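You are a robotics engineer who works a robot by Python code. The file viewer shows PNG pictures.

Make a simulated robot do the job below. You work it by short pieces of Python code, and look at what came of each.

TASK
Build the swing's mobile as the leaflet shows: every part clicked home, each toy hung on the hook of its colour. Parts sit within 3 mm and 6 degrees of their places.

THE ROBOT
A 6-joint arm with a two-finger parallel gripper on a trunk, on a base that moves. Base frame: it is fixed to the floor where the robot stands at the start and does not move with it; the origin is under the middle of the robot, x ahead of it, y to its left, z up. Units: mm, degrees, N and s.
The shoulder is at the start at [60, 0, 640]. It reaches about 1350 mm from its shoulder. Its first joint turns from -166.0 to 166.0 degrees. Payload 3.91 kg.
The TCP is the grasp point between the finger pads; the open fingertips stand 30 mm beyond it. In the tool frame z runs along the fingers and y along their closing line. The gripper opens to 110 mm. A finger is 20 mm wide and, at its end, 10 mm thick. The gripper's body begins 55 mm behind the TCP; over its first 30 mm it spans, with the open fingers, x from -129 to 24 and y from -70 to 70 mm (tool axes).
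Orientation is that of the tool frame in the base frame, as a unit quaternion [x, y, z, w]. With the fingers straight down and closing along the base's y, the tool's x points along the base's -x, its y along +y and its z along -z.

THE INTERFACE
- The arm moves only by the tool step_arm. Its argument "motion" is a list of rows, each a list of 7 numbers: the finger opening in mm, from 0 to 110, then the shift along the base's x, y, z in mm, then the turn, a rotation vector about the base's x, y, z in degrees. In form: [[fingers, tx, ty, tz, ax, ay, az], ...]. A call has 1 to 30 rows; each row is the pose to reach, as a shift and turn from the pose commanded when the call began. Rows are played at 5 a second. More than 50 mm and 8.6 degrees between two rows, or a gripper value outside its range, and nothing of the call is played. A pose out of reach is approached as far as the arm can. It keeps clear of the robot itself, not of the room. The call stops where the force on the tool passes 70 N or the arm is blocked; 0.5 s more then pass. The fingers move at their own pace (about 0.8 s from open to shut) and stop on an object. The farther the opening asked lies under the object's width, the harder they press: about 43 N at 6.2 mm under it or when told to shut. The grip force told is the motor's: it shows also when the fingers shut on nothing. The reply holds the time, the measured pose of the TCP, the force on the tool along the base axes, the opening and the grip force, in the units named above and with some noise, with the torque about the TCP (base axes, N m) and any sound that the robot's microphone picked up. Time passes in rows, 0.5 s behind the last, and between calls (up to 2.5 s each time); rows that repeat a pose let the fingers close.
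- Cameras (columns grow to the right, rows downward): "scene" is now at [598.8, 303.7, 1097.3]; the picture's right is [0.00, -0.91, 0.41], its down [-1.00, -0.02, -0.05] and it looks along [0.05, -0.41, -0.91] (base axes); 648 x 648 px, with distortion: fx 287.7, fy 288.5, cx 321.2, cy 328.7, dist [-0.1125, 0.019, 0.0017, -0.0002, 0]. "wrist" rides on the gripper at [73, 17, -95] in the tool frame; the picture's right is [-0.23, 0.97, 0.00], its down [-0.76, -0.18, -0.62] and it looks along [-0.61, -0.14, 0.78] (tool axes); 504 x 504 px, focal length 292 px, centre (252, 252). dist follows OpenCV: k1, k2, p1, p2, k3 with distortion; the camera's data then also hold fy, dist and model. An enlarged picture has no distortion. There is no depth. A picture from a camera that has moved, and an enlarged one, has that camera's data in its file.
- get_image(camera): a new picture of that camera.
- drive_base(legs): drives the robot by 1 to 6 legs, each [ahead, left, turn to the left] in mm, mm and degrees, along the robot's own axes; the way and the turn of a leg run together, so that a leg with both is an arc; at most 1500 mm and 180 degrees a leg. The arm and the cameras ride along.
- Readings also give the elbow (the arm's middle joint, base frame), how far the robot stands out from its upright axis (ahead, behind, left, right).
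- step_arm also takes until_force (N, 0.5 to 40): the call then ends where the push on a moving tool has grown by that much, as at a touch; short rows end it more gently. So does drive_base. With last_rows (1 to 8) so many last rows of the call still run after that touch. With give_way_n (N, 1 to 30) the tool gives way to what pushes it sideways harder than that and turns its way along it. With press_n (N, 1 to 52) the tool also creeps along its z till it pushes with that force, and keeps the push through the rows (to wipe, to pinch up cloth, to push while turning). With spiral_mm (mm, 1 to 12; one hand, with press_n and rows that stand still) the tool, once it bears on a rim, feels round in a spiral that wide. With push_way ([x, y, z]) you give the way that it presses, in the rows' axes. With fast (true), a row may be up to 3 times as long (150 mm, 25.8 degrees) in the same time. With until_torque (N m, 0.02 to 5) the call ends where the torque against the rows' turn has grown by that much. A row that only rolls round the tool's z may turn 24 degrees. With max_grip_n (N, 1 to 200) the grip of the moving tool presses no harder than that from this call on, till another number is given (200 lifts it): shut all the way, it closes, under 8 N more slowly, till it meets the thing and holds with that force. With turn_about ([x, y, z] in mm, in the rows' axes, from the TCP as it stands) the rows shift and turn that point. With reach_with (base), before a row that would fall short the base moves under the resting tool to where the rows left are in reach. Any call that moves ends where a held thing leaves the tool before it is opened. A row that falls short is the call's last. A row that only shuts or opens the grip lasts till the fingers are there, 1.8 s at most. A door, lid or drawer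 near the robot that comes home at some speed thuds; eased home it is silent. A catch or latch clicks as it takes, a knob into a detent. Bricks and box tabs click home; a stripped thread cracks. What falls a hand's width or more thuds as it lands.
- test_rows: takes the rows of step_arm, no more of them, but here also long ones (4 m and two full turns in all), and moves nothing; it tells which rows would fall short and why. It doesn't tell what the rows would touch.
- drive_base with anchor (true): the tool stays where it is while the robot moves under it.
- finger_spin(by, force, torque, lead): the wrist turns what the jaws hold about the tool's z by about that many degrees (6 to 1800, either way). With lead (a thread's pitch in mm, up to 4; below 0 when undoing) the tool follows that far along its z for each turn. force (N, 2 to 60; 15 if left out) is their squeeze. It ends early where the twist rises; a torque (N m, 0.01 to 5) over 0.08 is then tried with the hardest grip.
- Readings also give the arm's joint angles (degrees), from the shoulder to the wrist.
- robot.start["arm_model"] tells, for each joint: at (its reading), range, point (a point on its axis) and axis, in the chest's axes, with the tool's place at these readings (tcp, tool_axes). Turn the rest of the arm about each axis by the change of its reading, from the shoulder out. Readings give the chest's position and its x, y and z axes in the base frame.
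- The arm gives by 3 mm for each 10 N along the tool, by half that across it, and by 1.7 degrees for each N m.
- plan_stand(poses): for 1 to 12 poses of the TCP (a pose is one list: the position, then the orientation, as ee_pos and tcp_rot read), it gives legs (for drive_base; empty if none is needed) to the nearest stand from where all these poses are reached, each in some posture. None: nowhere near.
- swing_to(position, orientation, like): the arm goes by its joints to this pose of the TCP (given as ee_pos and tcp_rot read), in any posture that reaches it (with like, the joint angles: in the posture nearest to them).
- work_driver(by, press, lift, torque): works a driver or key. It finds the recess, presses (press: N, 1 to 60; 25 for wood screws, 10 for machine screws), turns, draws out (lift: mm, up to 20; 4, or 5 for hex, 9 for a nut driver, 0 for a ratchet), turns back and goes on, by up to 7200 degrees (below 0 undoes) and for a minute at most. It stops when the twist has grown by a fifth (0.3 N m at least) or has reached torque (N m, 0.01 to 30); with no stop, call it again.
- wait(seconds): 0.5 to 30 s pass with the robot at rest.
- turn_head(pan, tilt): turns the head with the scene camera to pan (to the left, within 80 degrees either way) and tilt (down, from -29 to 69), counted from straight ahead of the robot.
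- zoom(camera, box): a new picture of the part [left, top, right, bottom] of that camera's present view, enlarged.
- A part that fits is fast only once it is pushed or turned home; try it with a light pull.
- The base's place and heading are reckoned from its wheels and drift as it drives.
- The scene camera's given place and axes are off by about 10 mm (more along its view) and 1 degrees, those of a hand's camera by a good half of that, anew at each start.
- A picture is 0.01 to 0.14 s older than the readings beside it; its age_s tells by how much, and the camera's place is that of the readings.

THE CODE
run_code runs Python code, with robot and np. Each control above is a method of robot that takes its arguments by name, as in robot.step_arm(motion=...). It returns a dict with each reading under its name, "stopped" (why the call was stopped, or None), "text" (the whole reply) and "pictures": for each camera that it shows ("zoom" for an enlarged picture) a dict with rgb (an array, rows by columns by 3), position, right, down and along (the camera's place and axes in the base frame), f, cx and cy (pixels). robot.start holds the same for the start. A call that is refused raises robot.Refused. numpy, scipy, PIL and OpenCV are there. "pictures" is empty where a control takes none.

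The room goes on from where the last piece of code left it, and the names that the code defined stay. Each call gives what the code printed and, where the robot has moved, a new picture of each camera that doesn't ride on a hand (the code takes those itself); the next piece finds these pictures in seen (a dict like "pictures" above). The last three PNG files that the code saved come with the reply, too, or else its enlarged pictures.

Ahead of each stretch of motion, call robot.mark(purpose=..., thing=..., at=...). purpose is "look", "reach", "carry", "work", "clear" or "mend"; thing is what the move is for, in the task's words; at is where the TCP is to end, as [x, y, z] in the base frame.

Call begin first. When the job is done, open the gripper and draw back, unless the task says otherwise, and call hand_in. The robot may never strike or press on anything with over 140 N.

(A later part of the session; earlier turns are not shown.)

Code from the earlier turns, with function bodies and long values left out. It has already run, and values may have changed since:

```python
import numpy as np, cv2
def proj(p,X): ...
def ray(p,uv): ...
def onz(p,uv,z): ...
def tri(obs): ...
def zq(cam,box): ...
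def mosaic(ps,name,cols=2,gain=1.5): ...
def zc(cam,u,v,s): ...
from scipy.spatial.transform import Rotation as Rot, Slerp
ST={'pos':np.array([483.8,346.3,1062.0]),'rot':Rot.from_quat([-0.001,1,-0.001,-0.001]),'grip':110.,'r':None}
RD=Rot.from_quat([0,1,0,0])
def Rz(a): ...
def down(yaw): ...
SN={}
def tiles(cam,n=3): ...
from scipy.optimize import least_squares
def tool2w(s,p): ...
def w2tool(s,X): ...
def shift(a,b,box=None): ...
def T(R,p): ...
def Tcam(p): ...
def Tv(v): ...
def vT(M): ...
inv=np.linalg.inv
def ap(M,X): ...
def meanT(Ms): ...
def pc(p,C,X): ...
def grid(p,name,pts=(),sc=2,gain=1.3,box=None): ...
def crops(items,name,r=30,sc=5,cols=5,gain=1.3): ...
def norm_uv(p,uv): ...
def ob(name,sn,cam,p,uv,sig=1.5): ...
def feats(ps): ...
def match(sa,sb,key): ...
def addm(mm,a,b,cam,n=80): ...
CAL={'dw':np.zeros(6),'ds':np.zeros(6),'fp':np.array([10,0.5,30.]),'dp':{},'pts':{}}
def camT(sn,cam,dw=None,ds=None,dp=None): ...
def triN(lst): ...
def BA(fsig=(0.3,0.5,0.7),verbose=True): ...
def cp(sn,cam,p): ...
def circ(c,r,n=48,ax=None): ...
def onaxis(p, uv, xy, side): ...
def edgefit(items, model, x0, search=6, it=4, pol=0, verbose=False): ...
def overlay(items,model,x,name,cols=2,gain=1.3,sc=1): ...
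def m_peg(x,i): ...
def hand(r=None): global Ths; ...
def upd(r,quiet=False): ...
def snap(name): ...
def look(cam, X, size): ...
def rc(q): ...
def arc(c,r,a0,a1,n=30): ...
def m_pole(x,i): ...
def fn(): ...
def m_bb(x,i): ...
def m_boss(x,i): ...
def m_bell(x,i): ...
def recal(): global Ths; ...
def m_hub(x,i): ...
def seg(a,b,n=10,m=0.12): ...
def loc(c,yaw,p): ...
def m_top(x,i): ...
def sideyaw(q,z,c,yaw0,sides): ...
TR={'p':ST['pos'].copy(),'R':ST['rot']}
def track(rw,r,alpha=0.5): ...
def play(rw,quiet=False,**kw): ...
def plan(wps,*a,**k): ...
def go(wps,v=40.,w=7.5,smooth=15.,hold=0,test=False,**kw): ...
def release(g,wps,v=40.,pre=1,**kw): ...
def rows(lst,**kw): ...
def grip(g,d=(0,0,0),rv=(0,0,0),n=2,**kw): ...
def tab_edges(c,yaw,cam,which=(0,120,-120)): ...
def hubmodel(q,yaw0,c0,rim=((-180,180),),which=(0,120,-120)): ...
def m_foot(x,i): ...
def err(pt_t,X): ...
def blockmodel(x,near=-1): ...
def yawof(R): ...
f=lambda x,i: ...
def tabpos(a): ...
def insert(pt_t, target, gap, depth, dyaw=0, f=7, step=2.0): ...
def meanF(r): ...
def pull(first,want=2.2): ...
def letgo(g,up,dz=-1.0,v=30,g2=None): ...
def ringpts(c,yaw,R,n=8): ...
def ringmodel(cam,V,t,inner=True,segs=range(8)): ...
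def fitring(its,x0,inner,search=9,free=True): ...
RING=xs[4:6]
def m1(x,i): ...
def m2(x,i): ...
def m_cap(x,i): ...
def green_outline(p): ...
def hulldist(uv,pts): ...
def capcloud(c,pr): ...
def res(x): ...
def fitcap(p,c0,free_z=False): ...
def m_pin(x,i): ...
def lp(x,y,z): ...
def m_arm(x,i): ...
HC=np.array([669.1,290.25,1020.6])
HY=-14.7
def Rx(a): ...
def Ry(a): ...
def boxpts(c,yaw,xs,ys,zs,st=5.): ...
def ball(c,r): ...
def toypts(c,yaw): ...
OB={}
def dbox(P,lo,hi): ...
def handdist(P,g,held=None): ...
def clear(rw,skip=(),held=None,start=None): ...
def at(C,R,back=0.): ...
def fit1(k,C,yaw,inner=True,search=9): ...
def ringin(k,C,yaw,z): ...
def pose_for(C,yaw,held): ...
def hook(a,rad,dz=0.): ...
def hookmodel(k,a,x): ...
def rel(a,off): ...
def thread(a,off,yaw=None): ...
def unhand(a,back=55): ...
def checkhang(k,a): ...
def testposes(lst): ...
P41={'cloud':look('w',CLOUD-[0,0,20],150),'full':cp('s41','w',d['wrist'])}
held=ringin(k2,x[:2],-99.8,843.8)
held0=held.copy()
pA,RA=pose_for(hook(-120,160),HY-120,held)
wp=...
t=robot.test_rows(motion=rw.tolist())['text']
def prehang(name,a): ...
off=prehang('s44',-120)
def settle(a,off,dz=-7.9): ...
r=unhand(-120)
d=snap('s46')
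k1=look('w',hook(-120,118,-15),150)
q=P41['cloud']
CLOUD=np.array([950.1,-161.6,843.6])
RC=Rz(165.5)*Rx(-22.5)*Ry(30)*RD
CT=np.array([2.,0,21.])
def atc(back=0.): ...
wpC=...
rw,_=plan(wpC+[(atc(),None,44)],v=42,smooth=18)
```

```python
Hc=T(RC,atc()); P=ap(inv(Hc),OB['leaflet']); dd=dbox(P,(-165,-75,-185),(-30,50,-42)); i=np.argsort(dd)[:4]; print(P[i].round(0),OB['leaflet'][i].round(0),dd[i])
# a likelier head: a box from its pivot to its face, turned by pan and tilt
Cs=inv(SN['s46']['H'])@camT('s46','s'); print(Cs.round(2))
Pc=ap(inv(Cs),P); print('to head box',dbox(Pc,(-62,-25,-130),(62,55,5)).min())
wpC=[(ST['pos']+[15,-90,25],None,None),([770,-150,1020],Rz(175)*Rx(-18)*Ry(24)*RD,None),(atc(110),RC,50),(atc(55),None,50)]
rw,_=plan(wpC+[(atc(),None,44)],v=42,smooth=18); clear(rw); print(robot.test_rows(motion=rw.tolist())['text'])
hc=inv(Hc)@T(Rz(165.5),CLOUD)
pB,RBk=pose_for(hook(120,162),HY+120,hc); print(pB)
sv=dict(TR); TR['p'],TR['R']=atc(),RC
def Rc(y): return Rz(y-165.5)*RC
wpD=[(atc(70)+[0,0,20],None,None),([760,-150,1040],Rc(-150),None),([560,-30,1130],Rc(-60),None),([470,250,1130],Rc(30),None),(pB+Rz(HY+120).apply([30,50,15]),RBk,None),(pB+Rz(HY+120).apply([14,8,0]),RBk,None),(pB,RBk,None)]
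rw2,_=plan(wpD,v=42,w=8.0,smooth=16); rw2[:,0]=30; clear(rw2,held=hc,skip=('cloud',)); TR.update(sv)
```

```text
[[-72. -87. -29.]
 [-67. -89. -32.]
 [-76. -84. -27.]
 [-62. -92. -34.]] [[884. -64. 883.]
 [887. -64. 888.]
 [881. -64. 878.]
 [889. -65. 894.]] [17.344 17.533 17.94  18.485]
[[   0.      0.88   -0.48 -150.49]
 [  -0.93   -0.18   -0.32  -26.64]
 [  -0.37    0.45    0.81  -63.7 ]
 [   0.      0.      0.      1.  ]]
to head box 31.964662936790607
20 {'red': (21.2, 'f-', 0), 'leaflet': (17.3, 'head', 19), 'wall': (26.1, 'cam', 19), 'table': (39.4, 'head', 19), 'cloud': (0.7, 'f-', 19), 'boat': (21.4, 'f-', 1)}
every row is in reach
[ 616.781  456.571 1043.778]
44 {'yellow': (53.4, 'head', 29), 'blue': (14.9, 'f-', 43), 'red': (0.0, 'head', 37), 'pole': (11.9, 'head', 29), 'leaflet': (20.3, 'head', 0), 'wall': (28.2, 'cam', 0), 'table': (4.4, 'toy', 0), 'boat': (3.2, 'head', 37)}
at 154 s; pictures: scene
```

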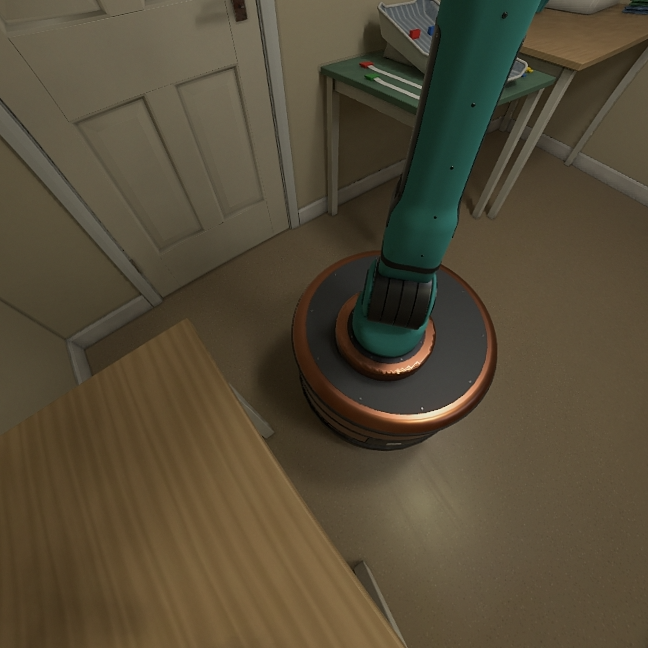

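```python
q=cp('s19','s',SN['s19']['scene']); print('cabinet',[onz(q,uv,0).round(0) for uv in [(425,645),(500,500),(567,372)]])
AM=robot.start['arm_model']; JI=[0,1,3,4,5,6]
def fk(qd):
    M=np.eye(4)
    for k,j in enumerate(JI):
        R=Rot.from_rotvec(np.array(AM['axis'][j])*np.radians(qd[k]-AM['at'][j])).as_matrix(); p=np.array(AM['point'][j]); M=M@T(R,p-R@p)
    return T(np.array(ST['r']['chest axes']).T,ST['r']['chest position'])@M@T(Rot.from_matrix(np.array(AM['tool_axes']).T),AM['tcp'])
def ik(H,q0):
    f=lambda q:vT(inv(H)@fk(q))*[1,1,1,5,5,5]
    return least_squares(f,q0).x
qn=np.array(ST['r']['joint angles'])[JI]; print(vT(inv(ST['H'])@fk(qn)))
def joints(rw,q0,show=1):
    Q=[];q=q0
    for x in rw:
        q=ik(T(Rot.from_rotvec(np.radians(x[4:]))*TR['R'],TR['p']+x[1:4]),q); Q.append(q)
    Q=np.array(Q); print('min',Q.min(0).round(0),'max',Q.max(0).round(0),'last',Q[-1].round(0),'step',np.abs(np.diff(Q,axis=0)).max(0).round(0)); return Q
Q=joints(rw,qn); qC=Q[-1]
def Rc(y,roll=-22.5): return Rz(y)*Rx(roll)*Ry(30)*RD
sv=dict(TR); TR['p'],TR['R']=atc(),RC
wpD1=[(atc(60)+[0,0,25],None,None),([770,-200,935],Rc(-140,-18),None),([660,-170,925],Rc(-60,-8),None),([610,-130,925],Rc(-20,-8),None)]
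rw1,_=plan(wpD1,v=42,w=8.2,smooth=16); rw1[:,0]=30; clear(rw1,held=hc,skip=('cloud',)); Q=joints(rw1,qC)
TR['p'],TR['R']=np.array([610,-130,925.]),Rc(-20,-8)
wpD2=[([530,-50,935],Rc(55,-14),None),([460,200,1010],RBk,None),(pB+Rz(HY+120).apply([22,70,6]),RBk,None),(pB+Rz(HY+120).apply([12,10,0]),RBk,None),(pB,RBk,None)]
rw2,_=plan(wpD2,v=44,w=8.2,smooth=16); rw2[:,0]=30; clear(rw2,held=hc,skip=('cloud',)); Q=joints(rw2,Q[-1]); TR.update(sv)
```

```text
cabinet [array([ 311., 1201.,    0.]), array([-416., 1259.,    0.]), array([-1827.,  1481.,     0.])]
[-2.478  1.05  -2.286 -0.087  0.083  0.056]
min [-31.  -8.  90. -22.  41. 158.] max [ 18.  21.  97.  31.  84. 168.] last [ 15.  21.  90.  31.  41. 167.] step [5. 3. 1. 5. 5. 4.]
26 {'leaflet': (20.2, 'head', 0), 'wall': (28.0, 'cam', 0), 'table': (4.5, 'toy', 0)}
min [12.  8. 89. -3. 42. 10.] max [ 25.  21.  99.  37. 104. 169.] last [ 12.   8.  99.  -3. 103.  10.] step [ 2.  2.  1.  3.  5. 10.]
26 {'blue': (14.4, 'f-', 25), 'red': (0.0, 'head', 10), 'pole': (36.1, 'head', 12), 'table': (59.5, 'toy', 0), 'boat': (0.0, 'head', 10)}
min [-54. -17.  84. -37.  79. -48.] max [ 12.  11. 118.  -4. 103.   8.] last [-49.  11.  84. -37.  86. -47.] step [6. 4. 5. 4. 3. 6.]
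at 154 s; pictures: none, as the robot has not moved
```

```python
robot.mark(purpose='reach',thing='blue cloud toy',at=atc().round(1).tolist())
r=go(wpC,v=42,smooth=18,hold=1); print(r['joint angles'],r['stands out'])
d=snap('s47'); k1=look('w',CLOUD,110)
m=lambda x,i:ringmodel(np.array(k1['position']),ringpts([x[0],x[1],843.8],x[2],RING[0]),RING[1],False)
x=edgefit([k1],m,[CLOUD[0],CLOUD[1],-14.3],search=9,it=6)
mosaic([grid(k1,None,np.vstack([proj(k1,L) for L in m(x,0)]),sc=1,gain=1.15),d['wrist']],fn(),cols=2,gain=1)
```

```text
t 160.0 pos [ 904.54 -176.44  902.33] read [904.1, -175.1, 902.5] ypr [152.61  27.36 -25.88] F [0.8, 0.0, 0.5] T [0.03, -0.01, -0.01] gap 51.0 gF 0.0 stop None []
[16.6, 17.2, 0.0, 90.5, 30.0, 44.7, 167.9] [937.0, 305.0, 305.0, 305.0]
fit [ 950.54 -161.39  -12.88] sd [0.04 0.04 0.15] med 0.52 n 48
at 160 s; pictures: scene, p043.png
```

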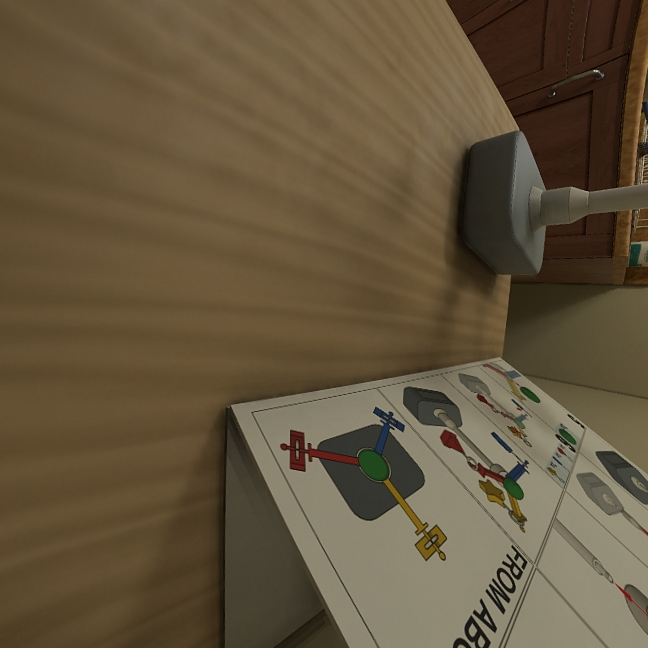

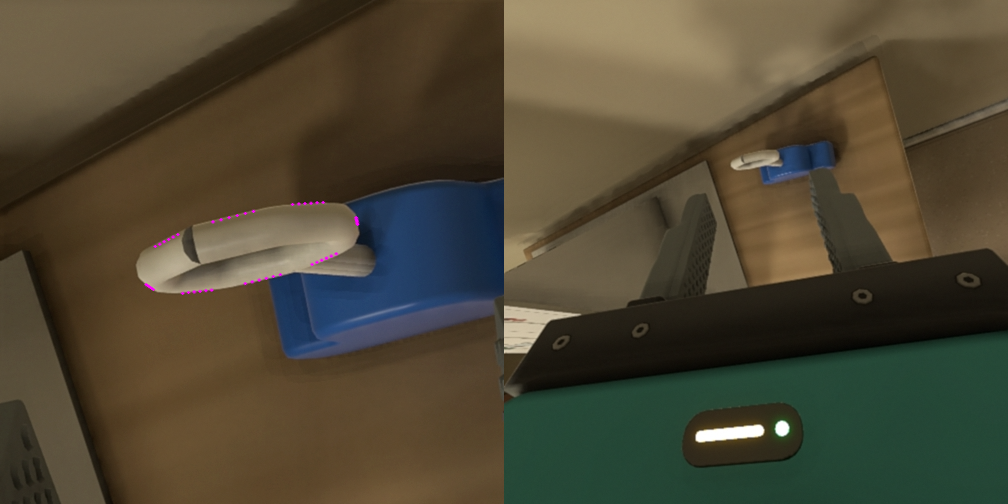

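```python
CLOUD=np.array([950.5,-161.4,843.8]); RC=Rc(166.2)
r=go([(atc(),RC,44)],v=20,hold=1); print(r['joint angles'],r['stands out'])
def ringin2(k,C,yaw,z):
    m=lambda x,i:ringmodel(np.array(k['position']),ringpts([x[0],x[1],z],x[2],RING[0]),RING[1],False)
    x=edgefit([k],m,[C[0],C[1],yaw],search=9,it=6)
    return inv(SN[k['sn']]['H'])@T(Rz(x[2]),[x[0],x[1],z]),grid(k,None,np.vstack([proj(k,L) for L in m(x,0)]),sc=1,gain=1.15)
d=snap('s48'); k1=look('w',CLOUD,120); h,im1=ringin2(k1,CLOUD,166.2,843.8); c_t=h[:3,3]; print('ring in tool',c_t)
assert abs(c_t[1])<3.5 and abs(c_t[0]-2)<3.5
e=ST['rot'].apply([0,c_t[1],0])
r=grip(15,e*0.8,n=2,max_grip_n=15)
d=snap('s49'); k2=look('w',CLOUD,120); held,im2=ringin2(k2,CLOUD,166.2,843.8); held0=held.copy(); print(held[:3,3])
mosaic([im1,im2],fn(),cols=2,gain=1)
```

```text
t 161.6 pos [ 937.54 -165.38  859.18] read [937.6, -165.1, 858.1] ypr [153.82  27.23 -25.49] F [0.3, -0.1, 0.7] T [-0.01, 0.01, 0.04] gap 45.2 gF 0.0 stop None []
[15.2, 21.1, 0.0, 89.4, 30.8, 42.2, 166.6] [969.0, 305.0, 305.0, 305.0]
fit [ 950.78 -161.35  166.82] sd [0.06 0.14 0.3 ] med 1.07 n 48
ring in tool [ 1.942 -0.67  20.584]
t 163.3 pos [ 938.11 -164.68  859.58] read [938.1, -164.2, 860.4] ypr [153.72  27.17 -25.67] F [0.4, -0.2, 2.3] T [-0.01, -0.06, 0.02] gap 30.2 gF 12.7 stop None []
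fit [ 951.29 -161.2   167.01] sd [0.06 0.11 0.31] med 1.14 n 48
[ 1.936  0.046 20.763]
at 163 s; pictures: scene, p044.png
```

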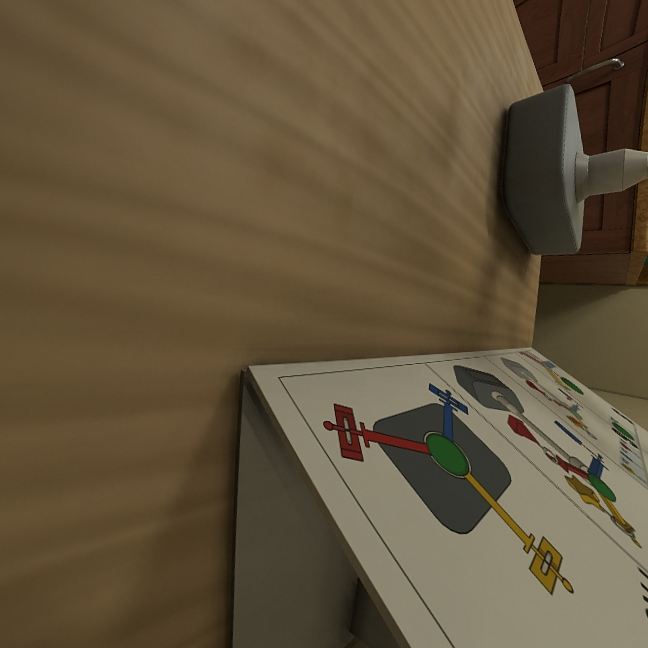

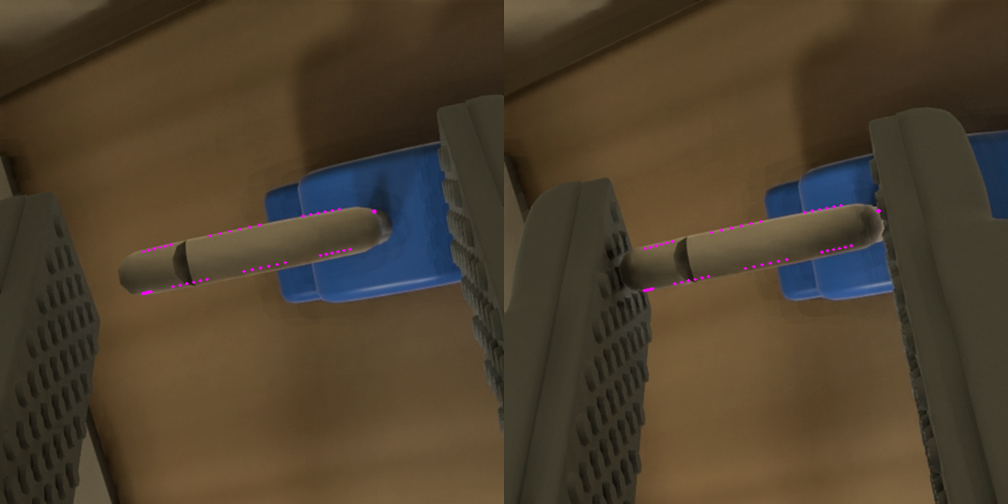

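```python
del OB['cloud']
pB,RBk=pose_for(hook(120,162),HY+120,held); qn=np.array(ST['r']['joint angles'])[JI]
wpD1=[(atc(60)+[0,0,25],None,None),([770,-200,935],Rc(-140,-18),None),([660,-180,925],Rc(-60,-8),None),([590,-150,925],Rc(-5,-8),None)]
rw1,_=plan(wpD1,v=42,w=8.2,smooth=16); clear(rw1,held=held); Q=joints(rw1,qn); print(robot.test_rows(motion=rw1.tolist())['text'])
sv=dict(TR); TR['p'],TR['R']=np.array([590,-150,925.]),Rc(-5,-8)
wpD2=[([500,-90,940],Rc(85,-18),None),([440,20,985],Rc(112),None),([450,270,1040],RBk,None),(pB+Rz(HY+120).apply([22,70,6]),RBk,None),(pB+Rz(HY+120).apply([12,10,0]),RBk,None),(pB,RBk,None)]
rw2,_=plan(wpD2,v=44,w=8.2,smooth=16,hold=1); clear(rw2,held=held); Q=joints(rw2,Q[-1]); TR.update(sv)
```

```text
28 {'leaflet': (20.7, 'head', 0), 'wall': (25.6, 'cam', 0), 'table': (4.6, 'toy', 0)}
min [ 12.   6.  88. -11.  43.  -4.] max [ 25.  20. 101.  37. 104. 168.] last [ 12.   6. 101. -11. 101.  -4.] step [ 1.  2.  1.  4.  5. 10.]
every row is in reach
31 {'blue': (9.9, 'f-', 29), 'red': (40.0, 'head', 12), 'table': (59.7, 'toy', 0), 'boat': (55.7, 'head', 12)}
min [-54. -30.  84. -37.  63. -75.] max [ 11.  11. 127. -12. 101.  -6.] last [-49.  11.  84. -37.  86. -46.] step [7. 4. 5. 3. 4. 7.]
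at 163 s; pictures: scene
```

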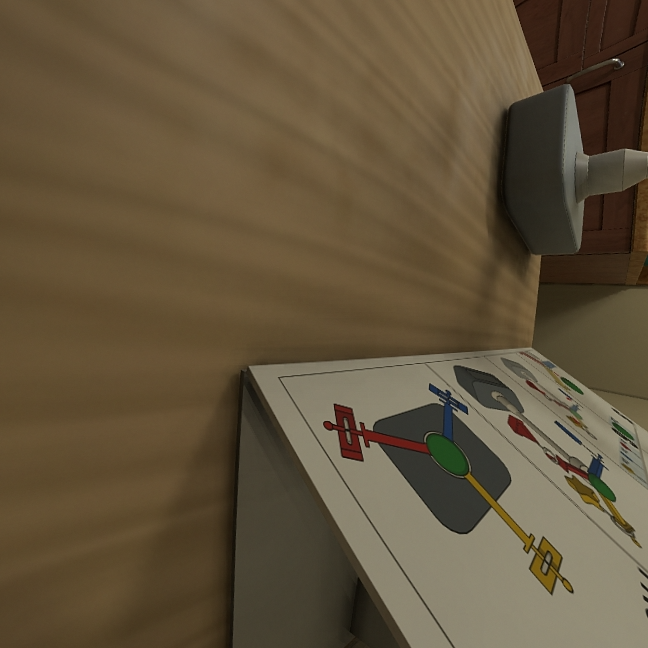

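```python
robot.mark(purpose='carry',thing='blue cloud toy',at=pose_for(hook(120,118.5,-8.3),HY+120,held)[0].round(1).tolist())
r=play(rw1); print(r['joint angles'])
assert r['stopped'] is None and 28<r['finger_gap']<32
rw2,_=plan(wpD2,v=46,w=8.3,smooth=16,hold=1); t=robot.test_rows(motion=rw2.tolist())['text']; print(t); assert t.startswith('every')
r=play(rw2); print(r['joint angles'])
d=snap('s50'); Cn=(d['H']@held)[:3,3]; k1=look('w',Cn,120); k2=look('w',hook(120,128),200)
h,im=ringin2(k1,Cn,HY+120,Cn[2]); print('slip',vT(inv(held0)@h),'ring',Rz(HY+120).inv().apply((d['H']@h)[:3,3]-hook(120,0)))
off=edgefit([k2],lambda x,i:hookmodel(k2,120,[x[0],x[1],0]),[0,0],search=7)
mosaic([im,grid(k2,None,np.vstack([proj(k2,L) for L in hookmodel(k2,120,[*off,0])]),sc=1,gain=1.15)],fn(),cols=2,gain=1)
```

```text
t 169.4 pos [ 590.28 -148.25  926.56] read [590.1, -148.9, 927.0] ypr [-9.48 29.79 -8.89] F [0.6, 0.4, -0.5] T [-0.03, 0.01, -0.01] gap 30.2 gF 13.2 stop None []
[11.9, 6.1, 0.0, 101.3, -10.3, 101.7, -4.3]
every row is in reach
t 176.5 pos [ 617.5   456.89 1042.08] read [617.0, 458.7, 1042.1] ypr [ 91.91  27.24 -25.86] F [-0.4, -0.2, 0.3] T [-0.01, 0.01, 0.0] gap 30.2 gF 12.6 stop None []
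[-49.2, 11.0, 0.0, 84.2, -37.0, 86.1, -46.0]
fit [626.06 446.99 105.6 ] sd [0.04 0.04 0.22] med 0.71 n 48
slip [ 0.287  0.751  0.002  0.145 -0.108  0.318] ring [162.54    0.16   -1.561]
fit [-1.22  0.54] sd [0.11 0.18] med 1.07 n 44
at 177 s; pictures: scene, p045.png
```

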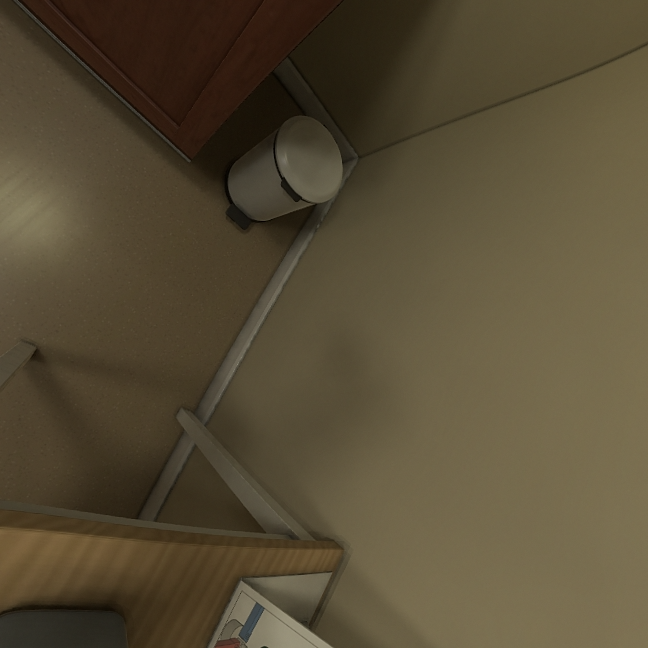

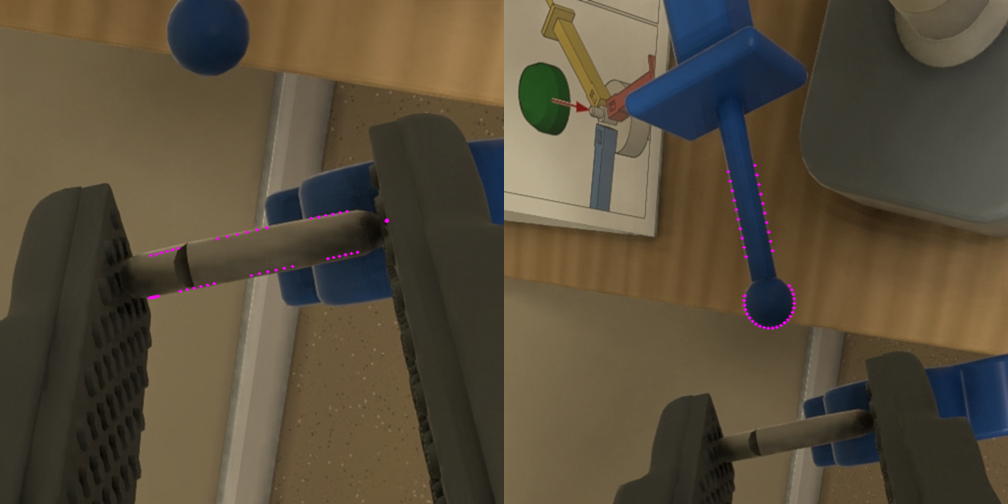

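```python
off=np.array([-0.9,0.5])
r=thread(120,off)
r=settle(120,off)
d=snap('s51'); k1=look('w',hook(120,118),150); mosaic([k1],fn(),cols=1,gain=1.15)
```

```text
t 178.4 pos [ 627.58  412.69 1038.42] read [627.4, 412.8, 1038.1] ypr [ 91.9   27.25 -25.84] F [-0.2, -0.9, -0.5] T [0.03, 0.02, 0.01] gap 30.2 gF 12.5 stop None []
ring [117.862   0.863  -5.227]
t 179.2 pos [ 627.58  413.49 1036.2 ] read [628.2, 413.8, 1036.3] ypr [ 91.9   27.25 -25.86] F [-0.5, -0.3, -0.4] T [0.01, 0.0, -0.01] gap 30.2 gF 12.4 stop None []
ring [118.632   0.644  -7.44 ]
at 179 s; pictures: scene, p046.png
```

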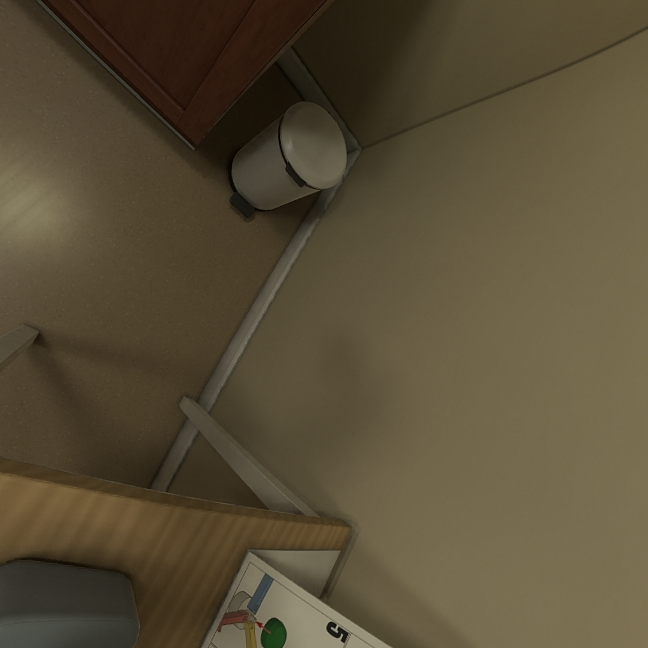

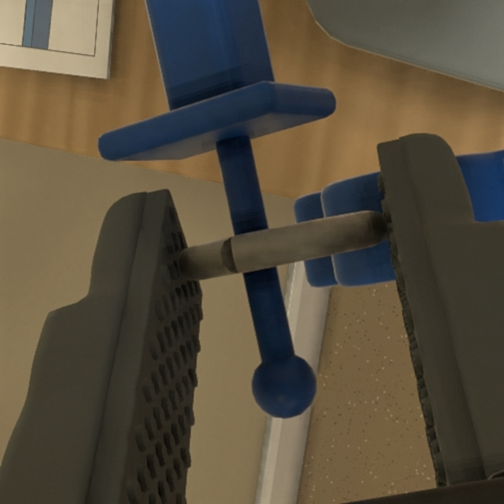

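```python
b=ST['rot'].apply([0,0,-1.])
rw=[[34,0,0,0,0,0,0],[44,0,0,0,0,0,0],[48,0,0,0,0,0,0]]+[[g,*map(float,b*k),0,0,0] for g,k in ((48,4),(48,15),(48,34),(52,62),(66,95),(80,128),(95,154),(106,172),(110,180))]
t=robot.test_rows(motion=rw)['text']; print(t); clear(rw); assert t.startswith('every')
robot.mark(purpose='clear',thing='blue cloud toy',at=(ST['pos']+b*180).round(1).tolist())
r=play(rw,max_grip_n=200)
d=snap('s52'); k1=look('w',hook(120,118,-15),100)
full=look('w',HC+[0,30,-30],300)
mosaic([checkhang(k1,120),d['wrist'],full],fn(),cols=3,gain=1.1)
```

```text
every row is in reach
12 {'blue': (3.6, 'f-', 0)}
t 182.2 pos [ 547.4   485.23 1180.08] read [548.9, 485.4, 1179.9] ypr [ 92.25  27.34 -25.59] F [-0.1, 0.1, 0.0] T [0.0, 0.0, -0.04] gap 109.9 gF 0.0 stop None []
fit [-0.93  0.06] sd [0.1  0.12] med 0.88 n 42
fit [118.2   -0.26  -1.53] sd [0.07 0.08 0.51] med 0.63 n 41
at 182 s; pictures: scene, p047.png
```

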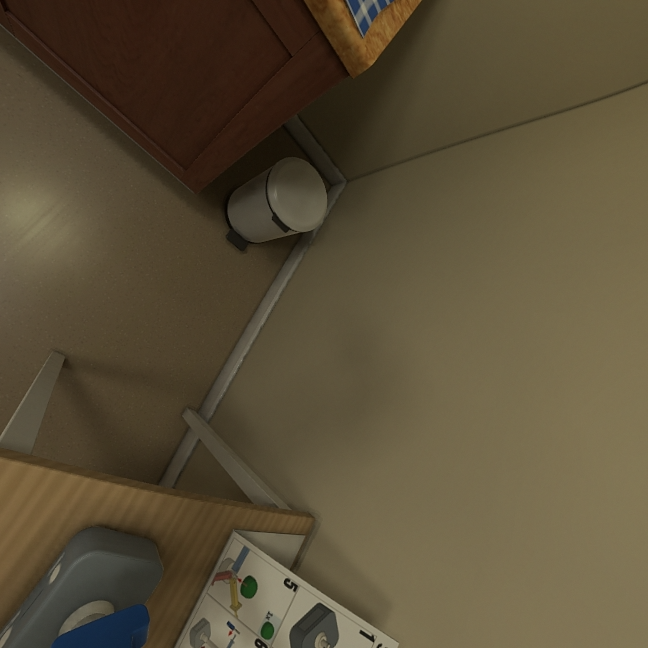

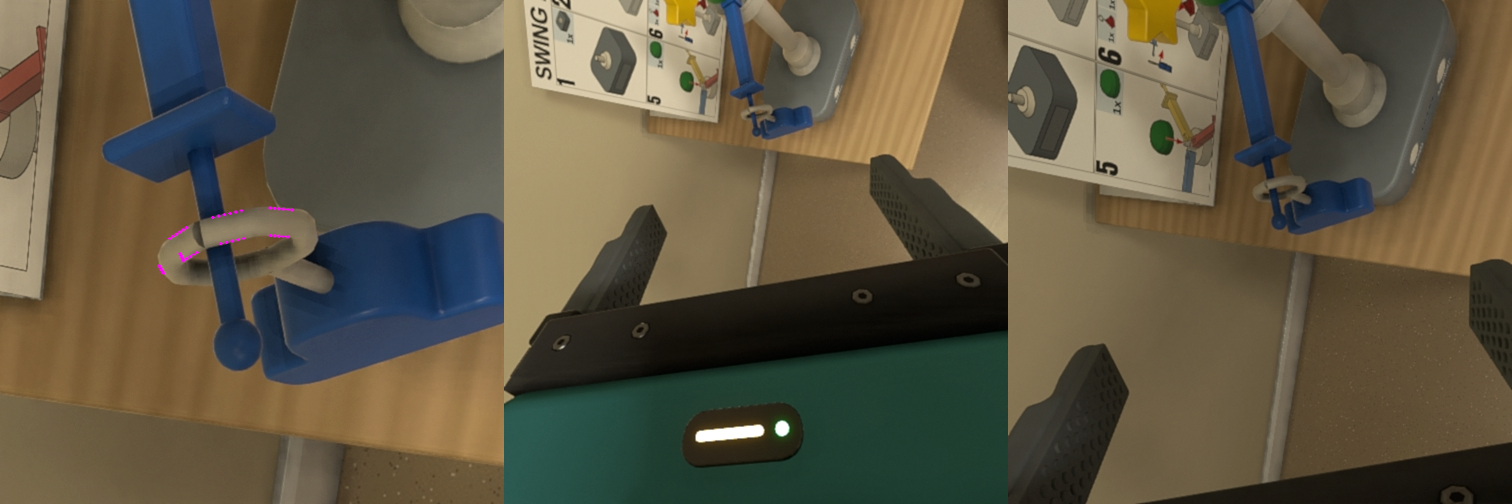

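```python
Hi=inv(ST['H'])
for n,X in (('hub',HC),('star',hook(0,118,-50)),('boat',hook(-120,118,-50)),('cloud',hook(120,118,-50)),('base',[669,290,800])):
    p=ap(Hi,X); v=p-np.array([-81,0,-130]); print(n,p.round(0),'pan',round(np.degrees(np.arctan2(v[1],v[2]))),'tilt',round(np.degrees(np.arcsin(v[0]/np.linalg.norm(v)))))
```

```text
hub [104.  -2. 260.] pan 0 tilt 25
star [115. -81. 357.] pan -9 tilt 22
boat [156. 108. 290.] pan 14 tilt 29
cloud [-18.  16. 235.] pan 2 tilt 10
base [  3.  83. 436.] pan 8 tilt 8
at 182 s; pictures: none, as the robot has not moved
```

```python
robot.mark(purpose='look',thing='mobile',at=ST['pos'].round(1).tolist())
r=robot.turn_head(pan=0,tilt=8); print(r['text'])
p=robot.get_image(camera='scene')['pictures']['scene']
def calS(p):
    C=Tcam(p)@Tv(CAL['ds']); q=dict(p); q['position']=C[:3,3].copy(); q['right'],q['down'],q['along']=C[:3,0].copy(),C[:3,1].copy(),C[:3,2].copy(); return q
def zs2(X,s):
    u,v=np.clip(proj(calS(p),X),s/2,648-s/2); return calS(zc('scene',u,v,s))
f0=zs2(HC+[0,0,-60],330); f1=zs2(HC+[0,0,5],108); f2=zs2(hook(0,118,-35),108); f3=zs2(hook(-120,118,-35),108)
mosaic([f0,f1,f2,f3],fn(),cols=2,gain=1.5)
```

```text
t: 183.6
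ee_pos: [549.2, 485.9, 1180.2]
tcp_rot: [0.719, -0.619, 0.315, 0.005]
ft_force: [-0.7, -0.2, 0.6]
torque: [0.03, 0.0, -0.02]
finger_gap: 109.9
finger_force: 0.0
joint angles: [-55.2, 10.6, 0.0, 70.1, -37.4, 101.3, -50.3]
elbow: [146.6, 127.1, 1217.0]
robot x, y, heading: [1.8, -0.7, -0.3]
stands out: [620.0, 305.0, 644.0, 305.0]
chest position: [62.0, 2.5, 639.2]
chest axes: [[1.0, 0.0, -0.0027], [0.0, 1.0, -0.0024], [0.0027, 0.0024, 1.0]]
head pan, tilt: [0.0, 7.9]
at 184 s; pictures: scene, p048.png
```

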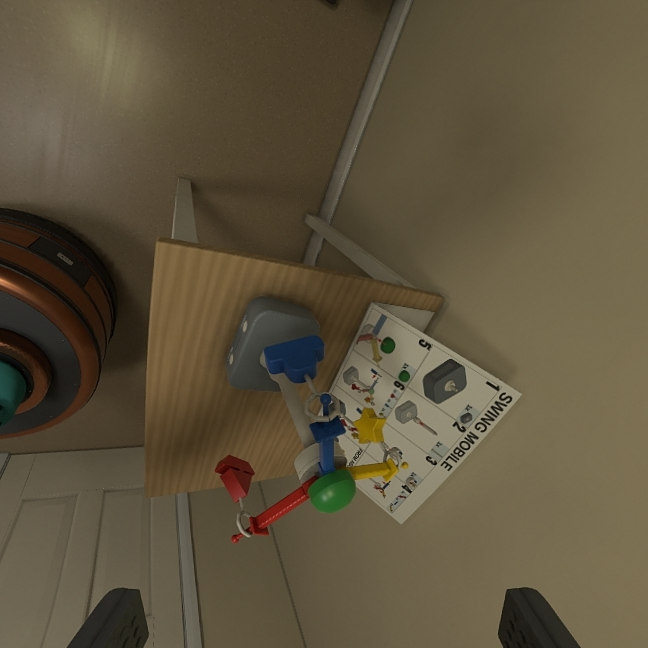

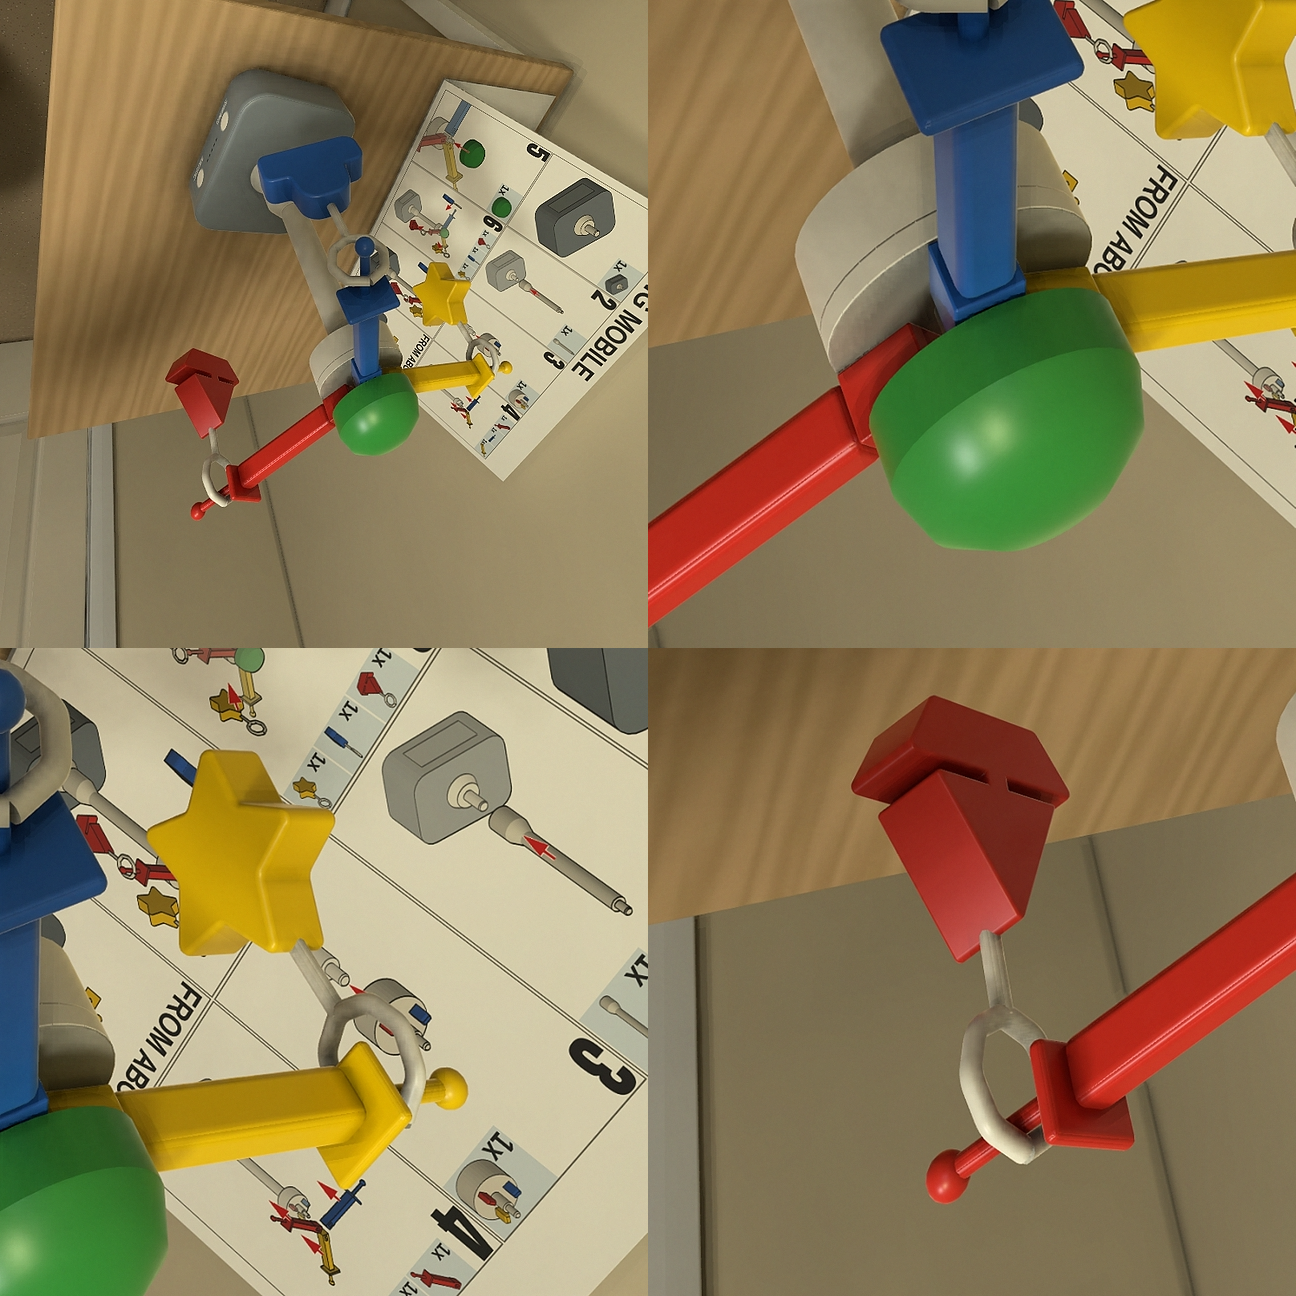

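```python
for k,a in ((f2,0),(f3,-120)):
    xk=edgefit([k],lambda x,i:hookmodel(k,a,[x[0],x[1],0])[2:],[0,0],search=14,it=6)
    cam=np.array(k['position'])
    m=lambda x,i:ringmodel(cam,ringpts(hook(a,x[0],-8.8)+Rz(HY+a).apply([xk[0],xk[1],0]),HY+a+x[1],RING[0]),RING[1],True,segs=(2,3,4,5))
    edgefit([k],m,[118,0],search=8,it=6)
k=cp('s52','w',zc('wrist',*np.clip(proj(cp('s52','w',SN['s52']['wrist']),hook(120,118,-15)),50,454),100)); im=checkhang(k,120)
mosaic([im],fn(),cols=1,gain=1)
```

```text
fit [ 4.26 -4.83] sd [0.04 0.03] med 0.05 n 24
fit [116.97   1.59] sd [0.13 0.79] med 0.64 n 40
fit [1.96 4.21] sd [0.05 0.05] med 0.25 n 24
fit [118.14   0.07] sd [0.09 0.56] med 0.75 n 44
fit [-1.35  0.92] sd [0.04 0.03] med 0.35 n 42
fit [117.79   0.4   -1.5 ] sd [0.06 0.08 0.44] med 0.61 n 39
at 184 s; pictures: p049.png
```

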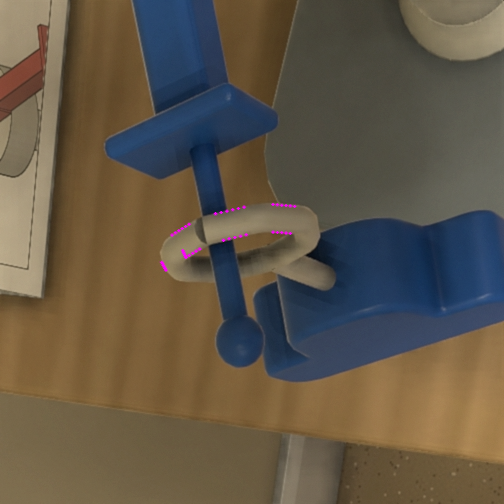

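Request:
hand_in()

```text
Handed in.
```

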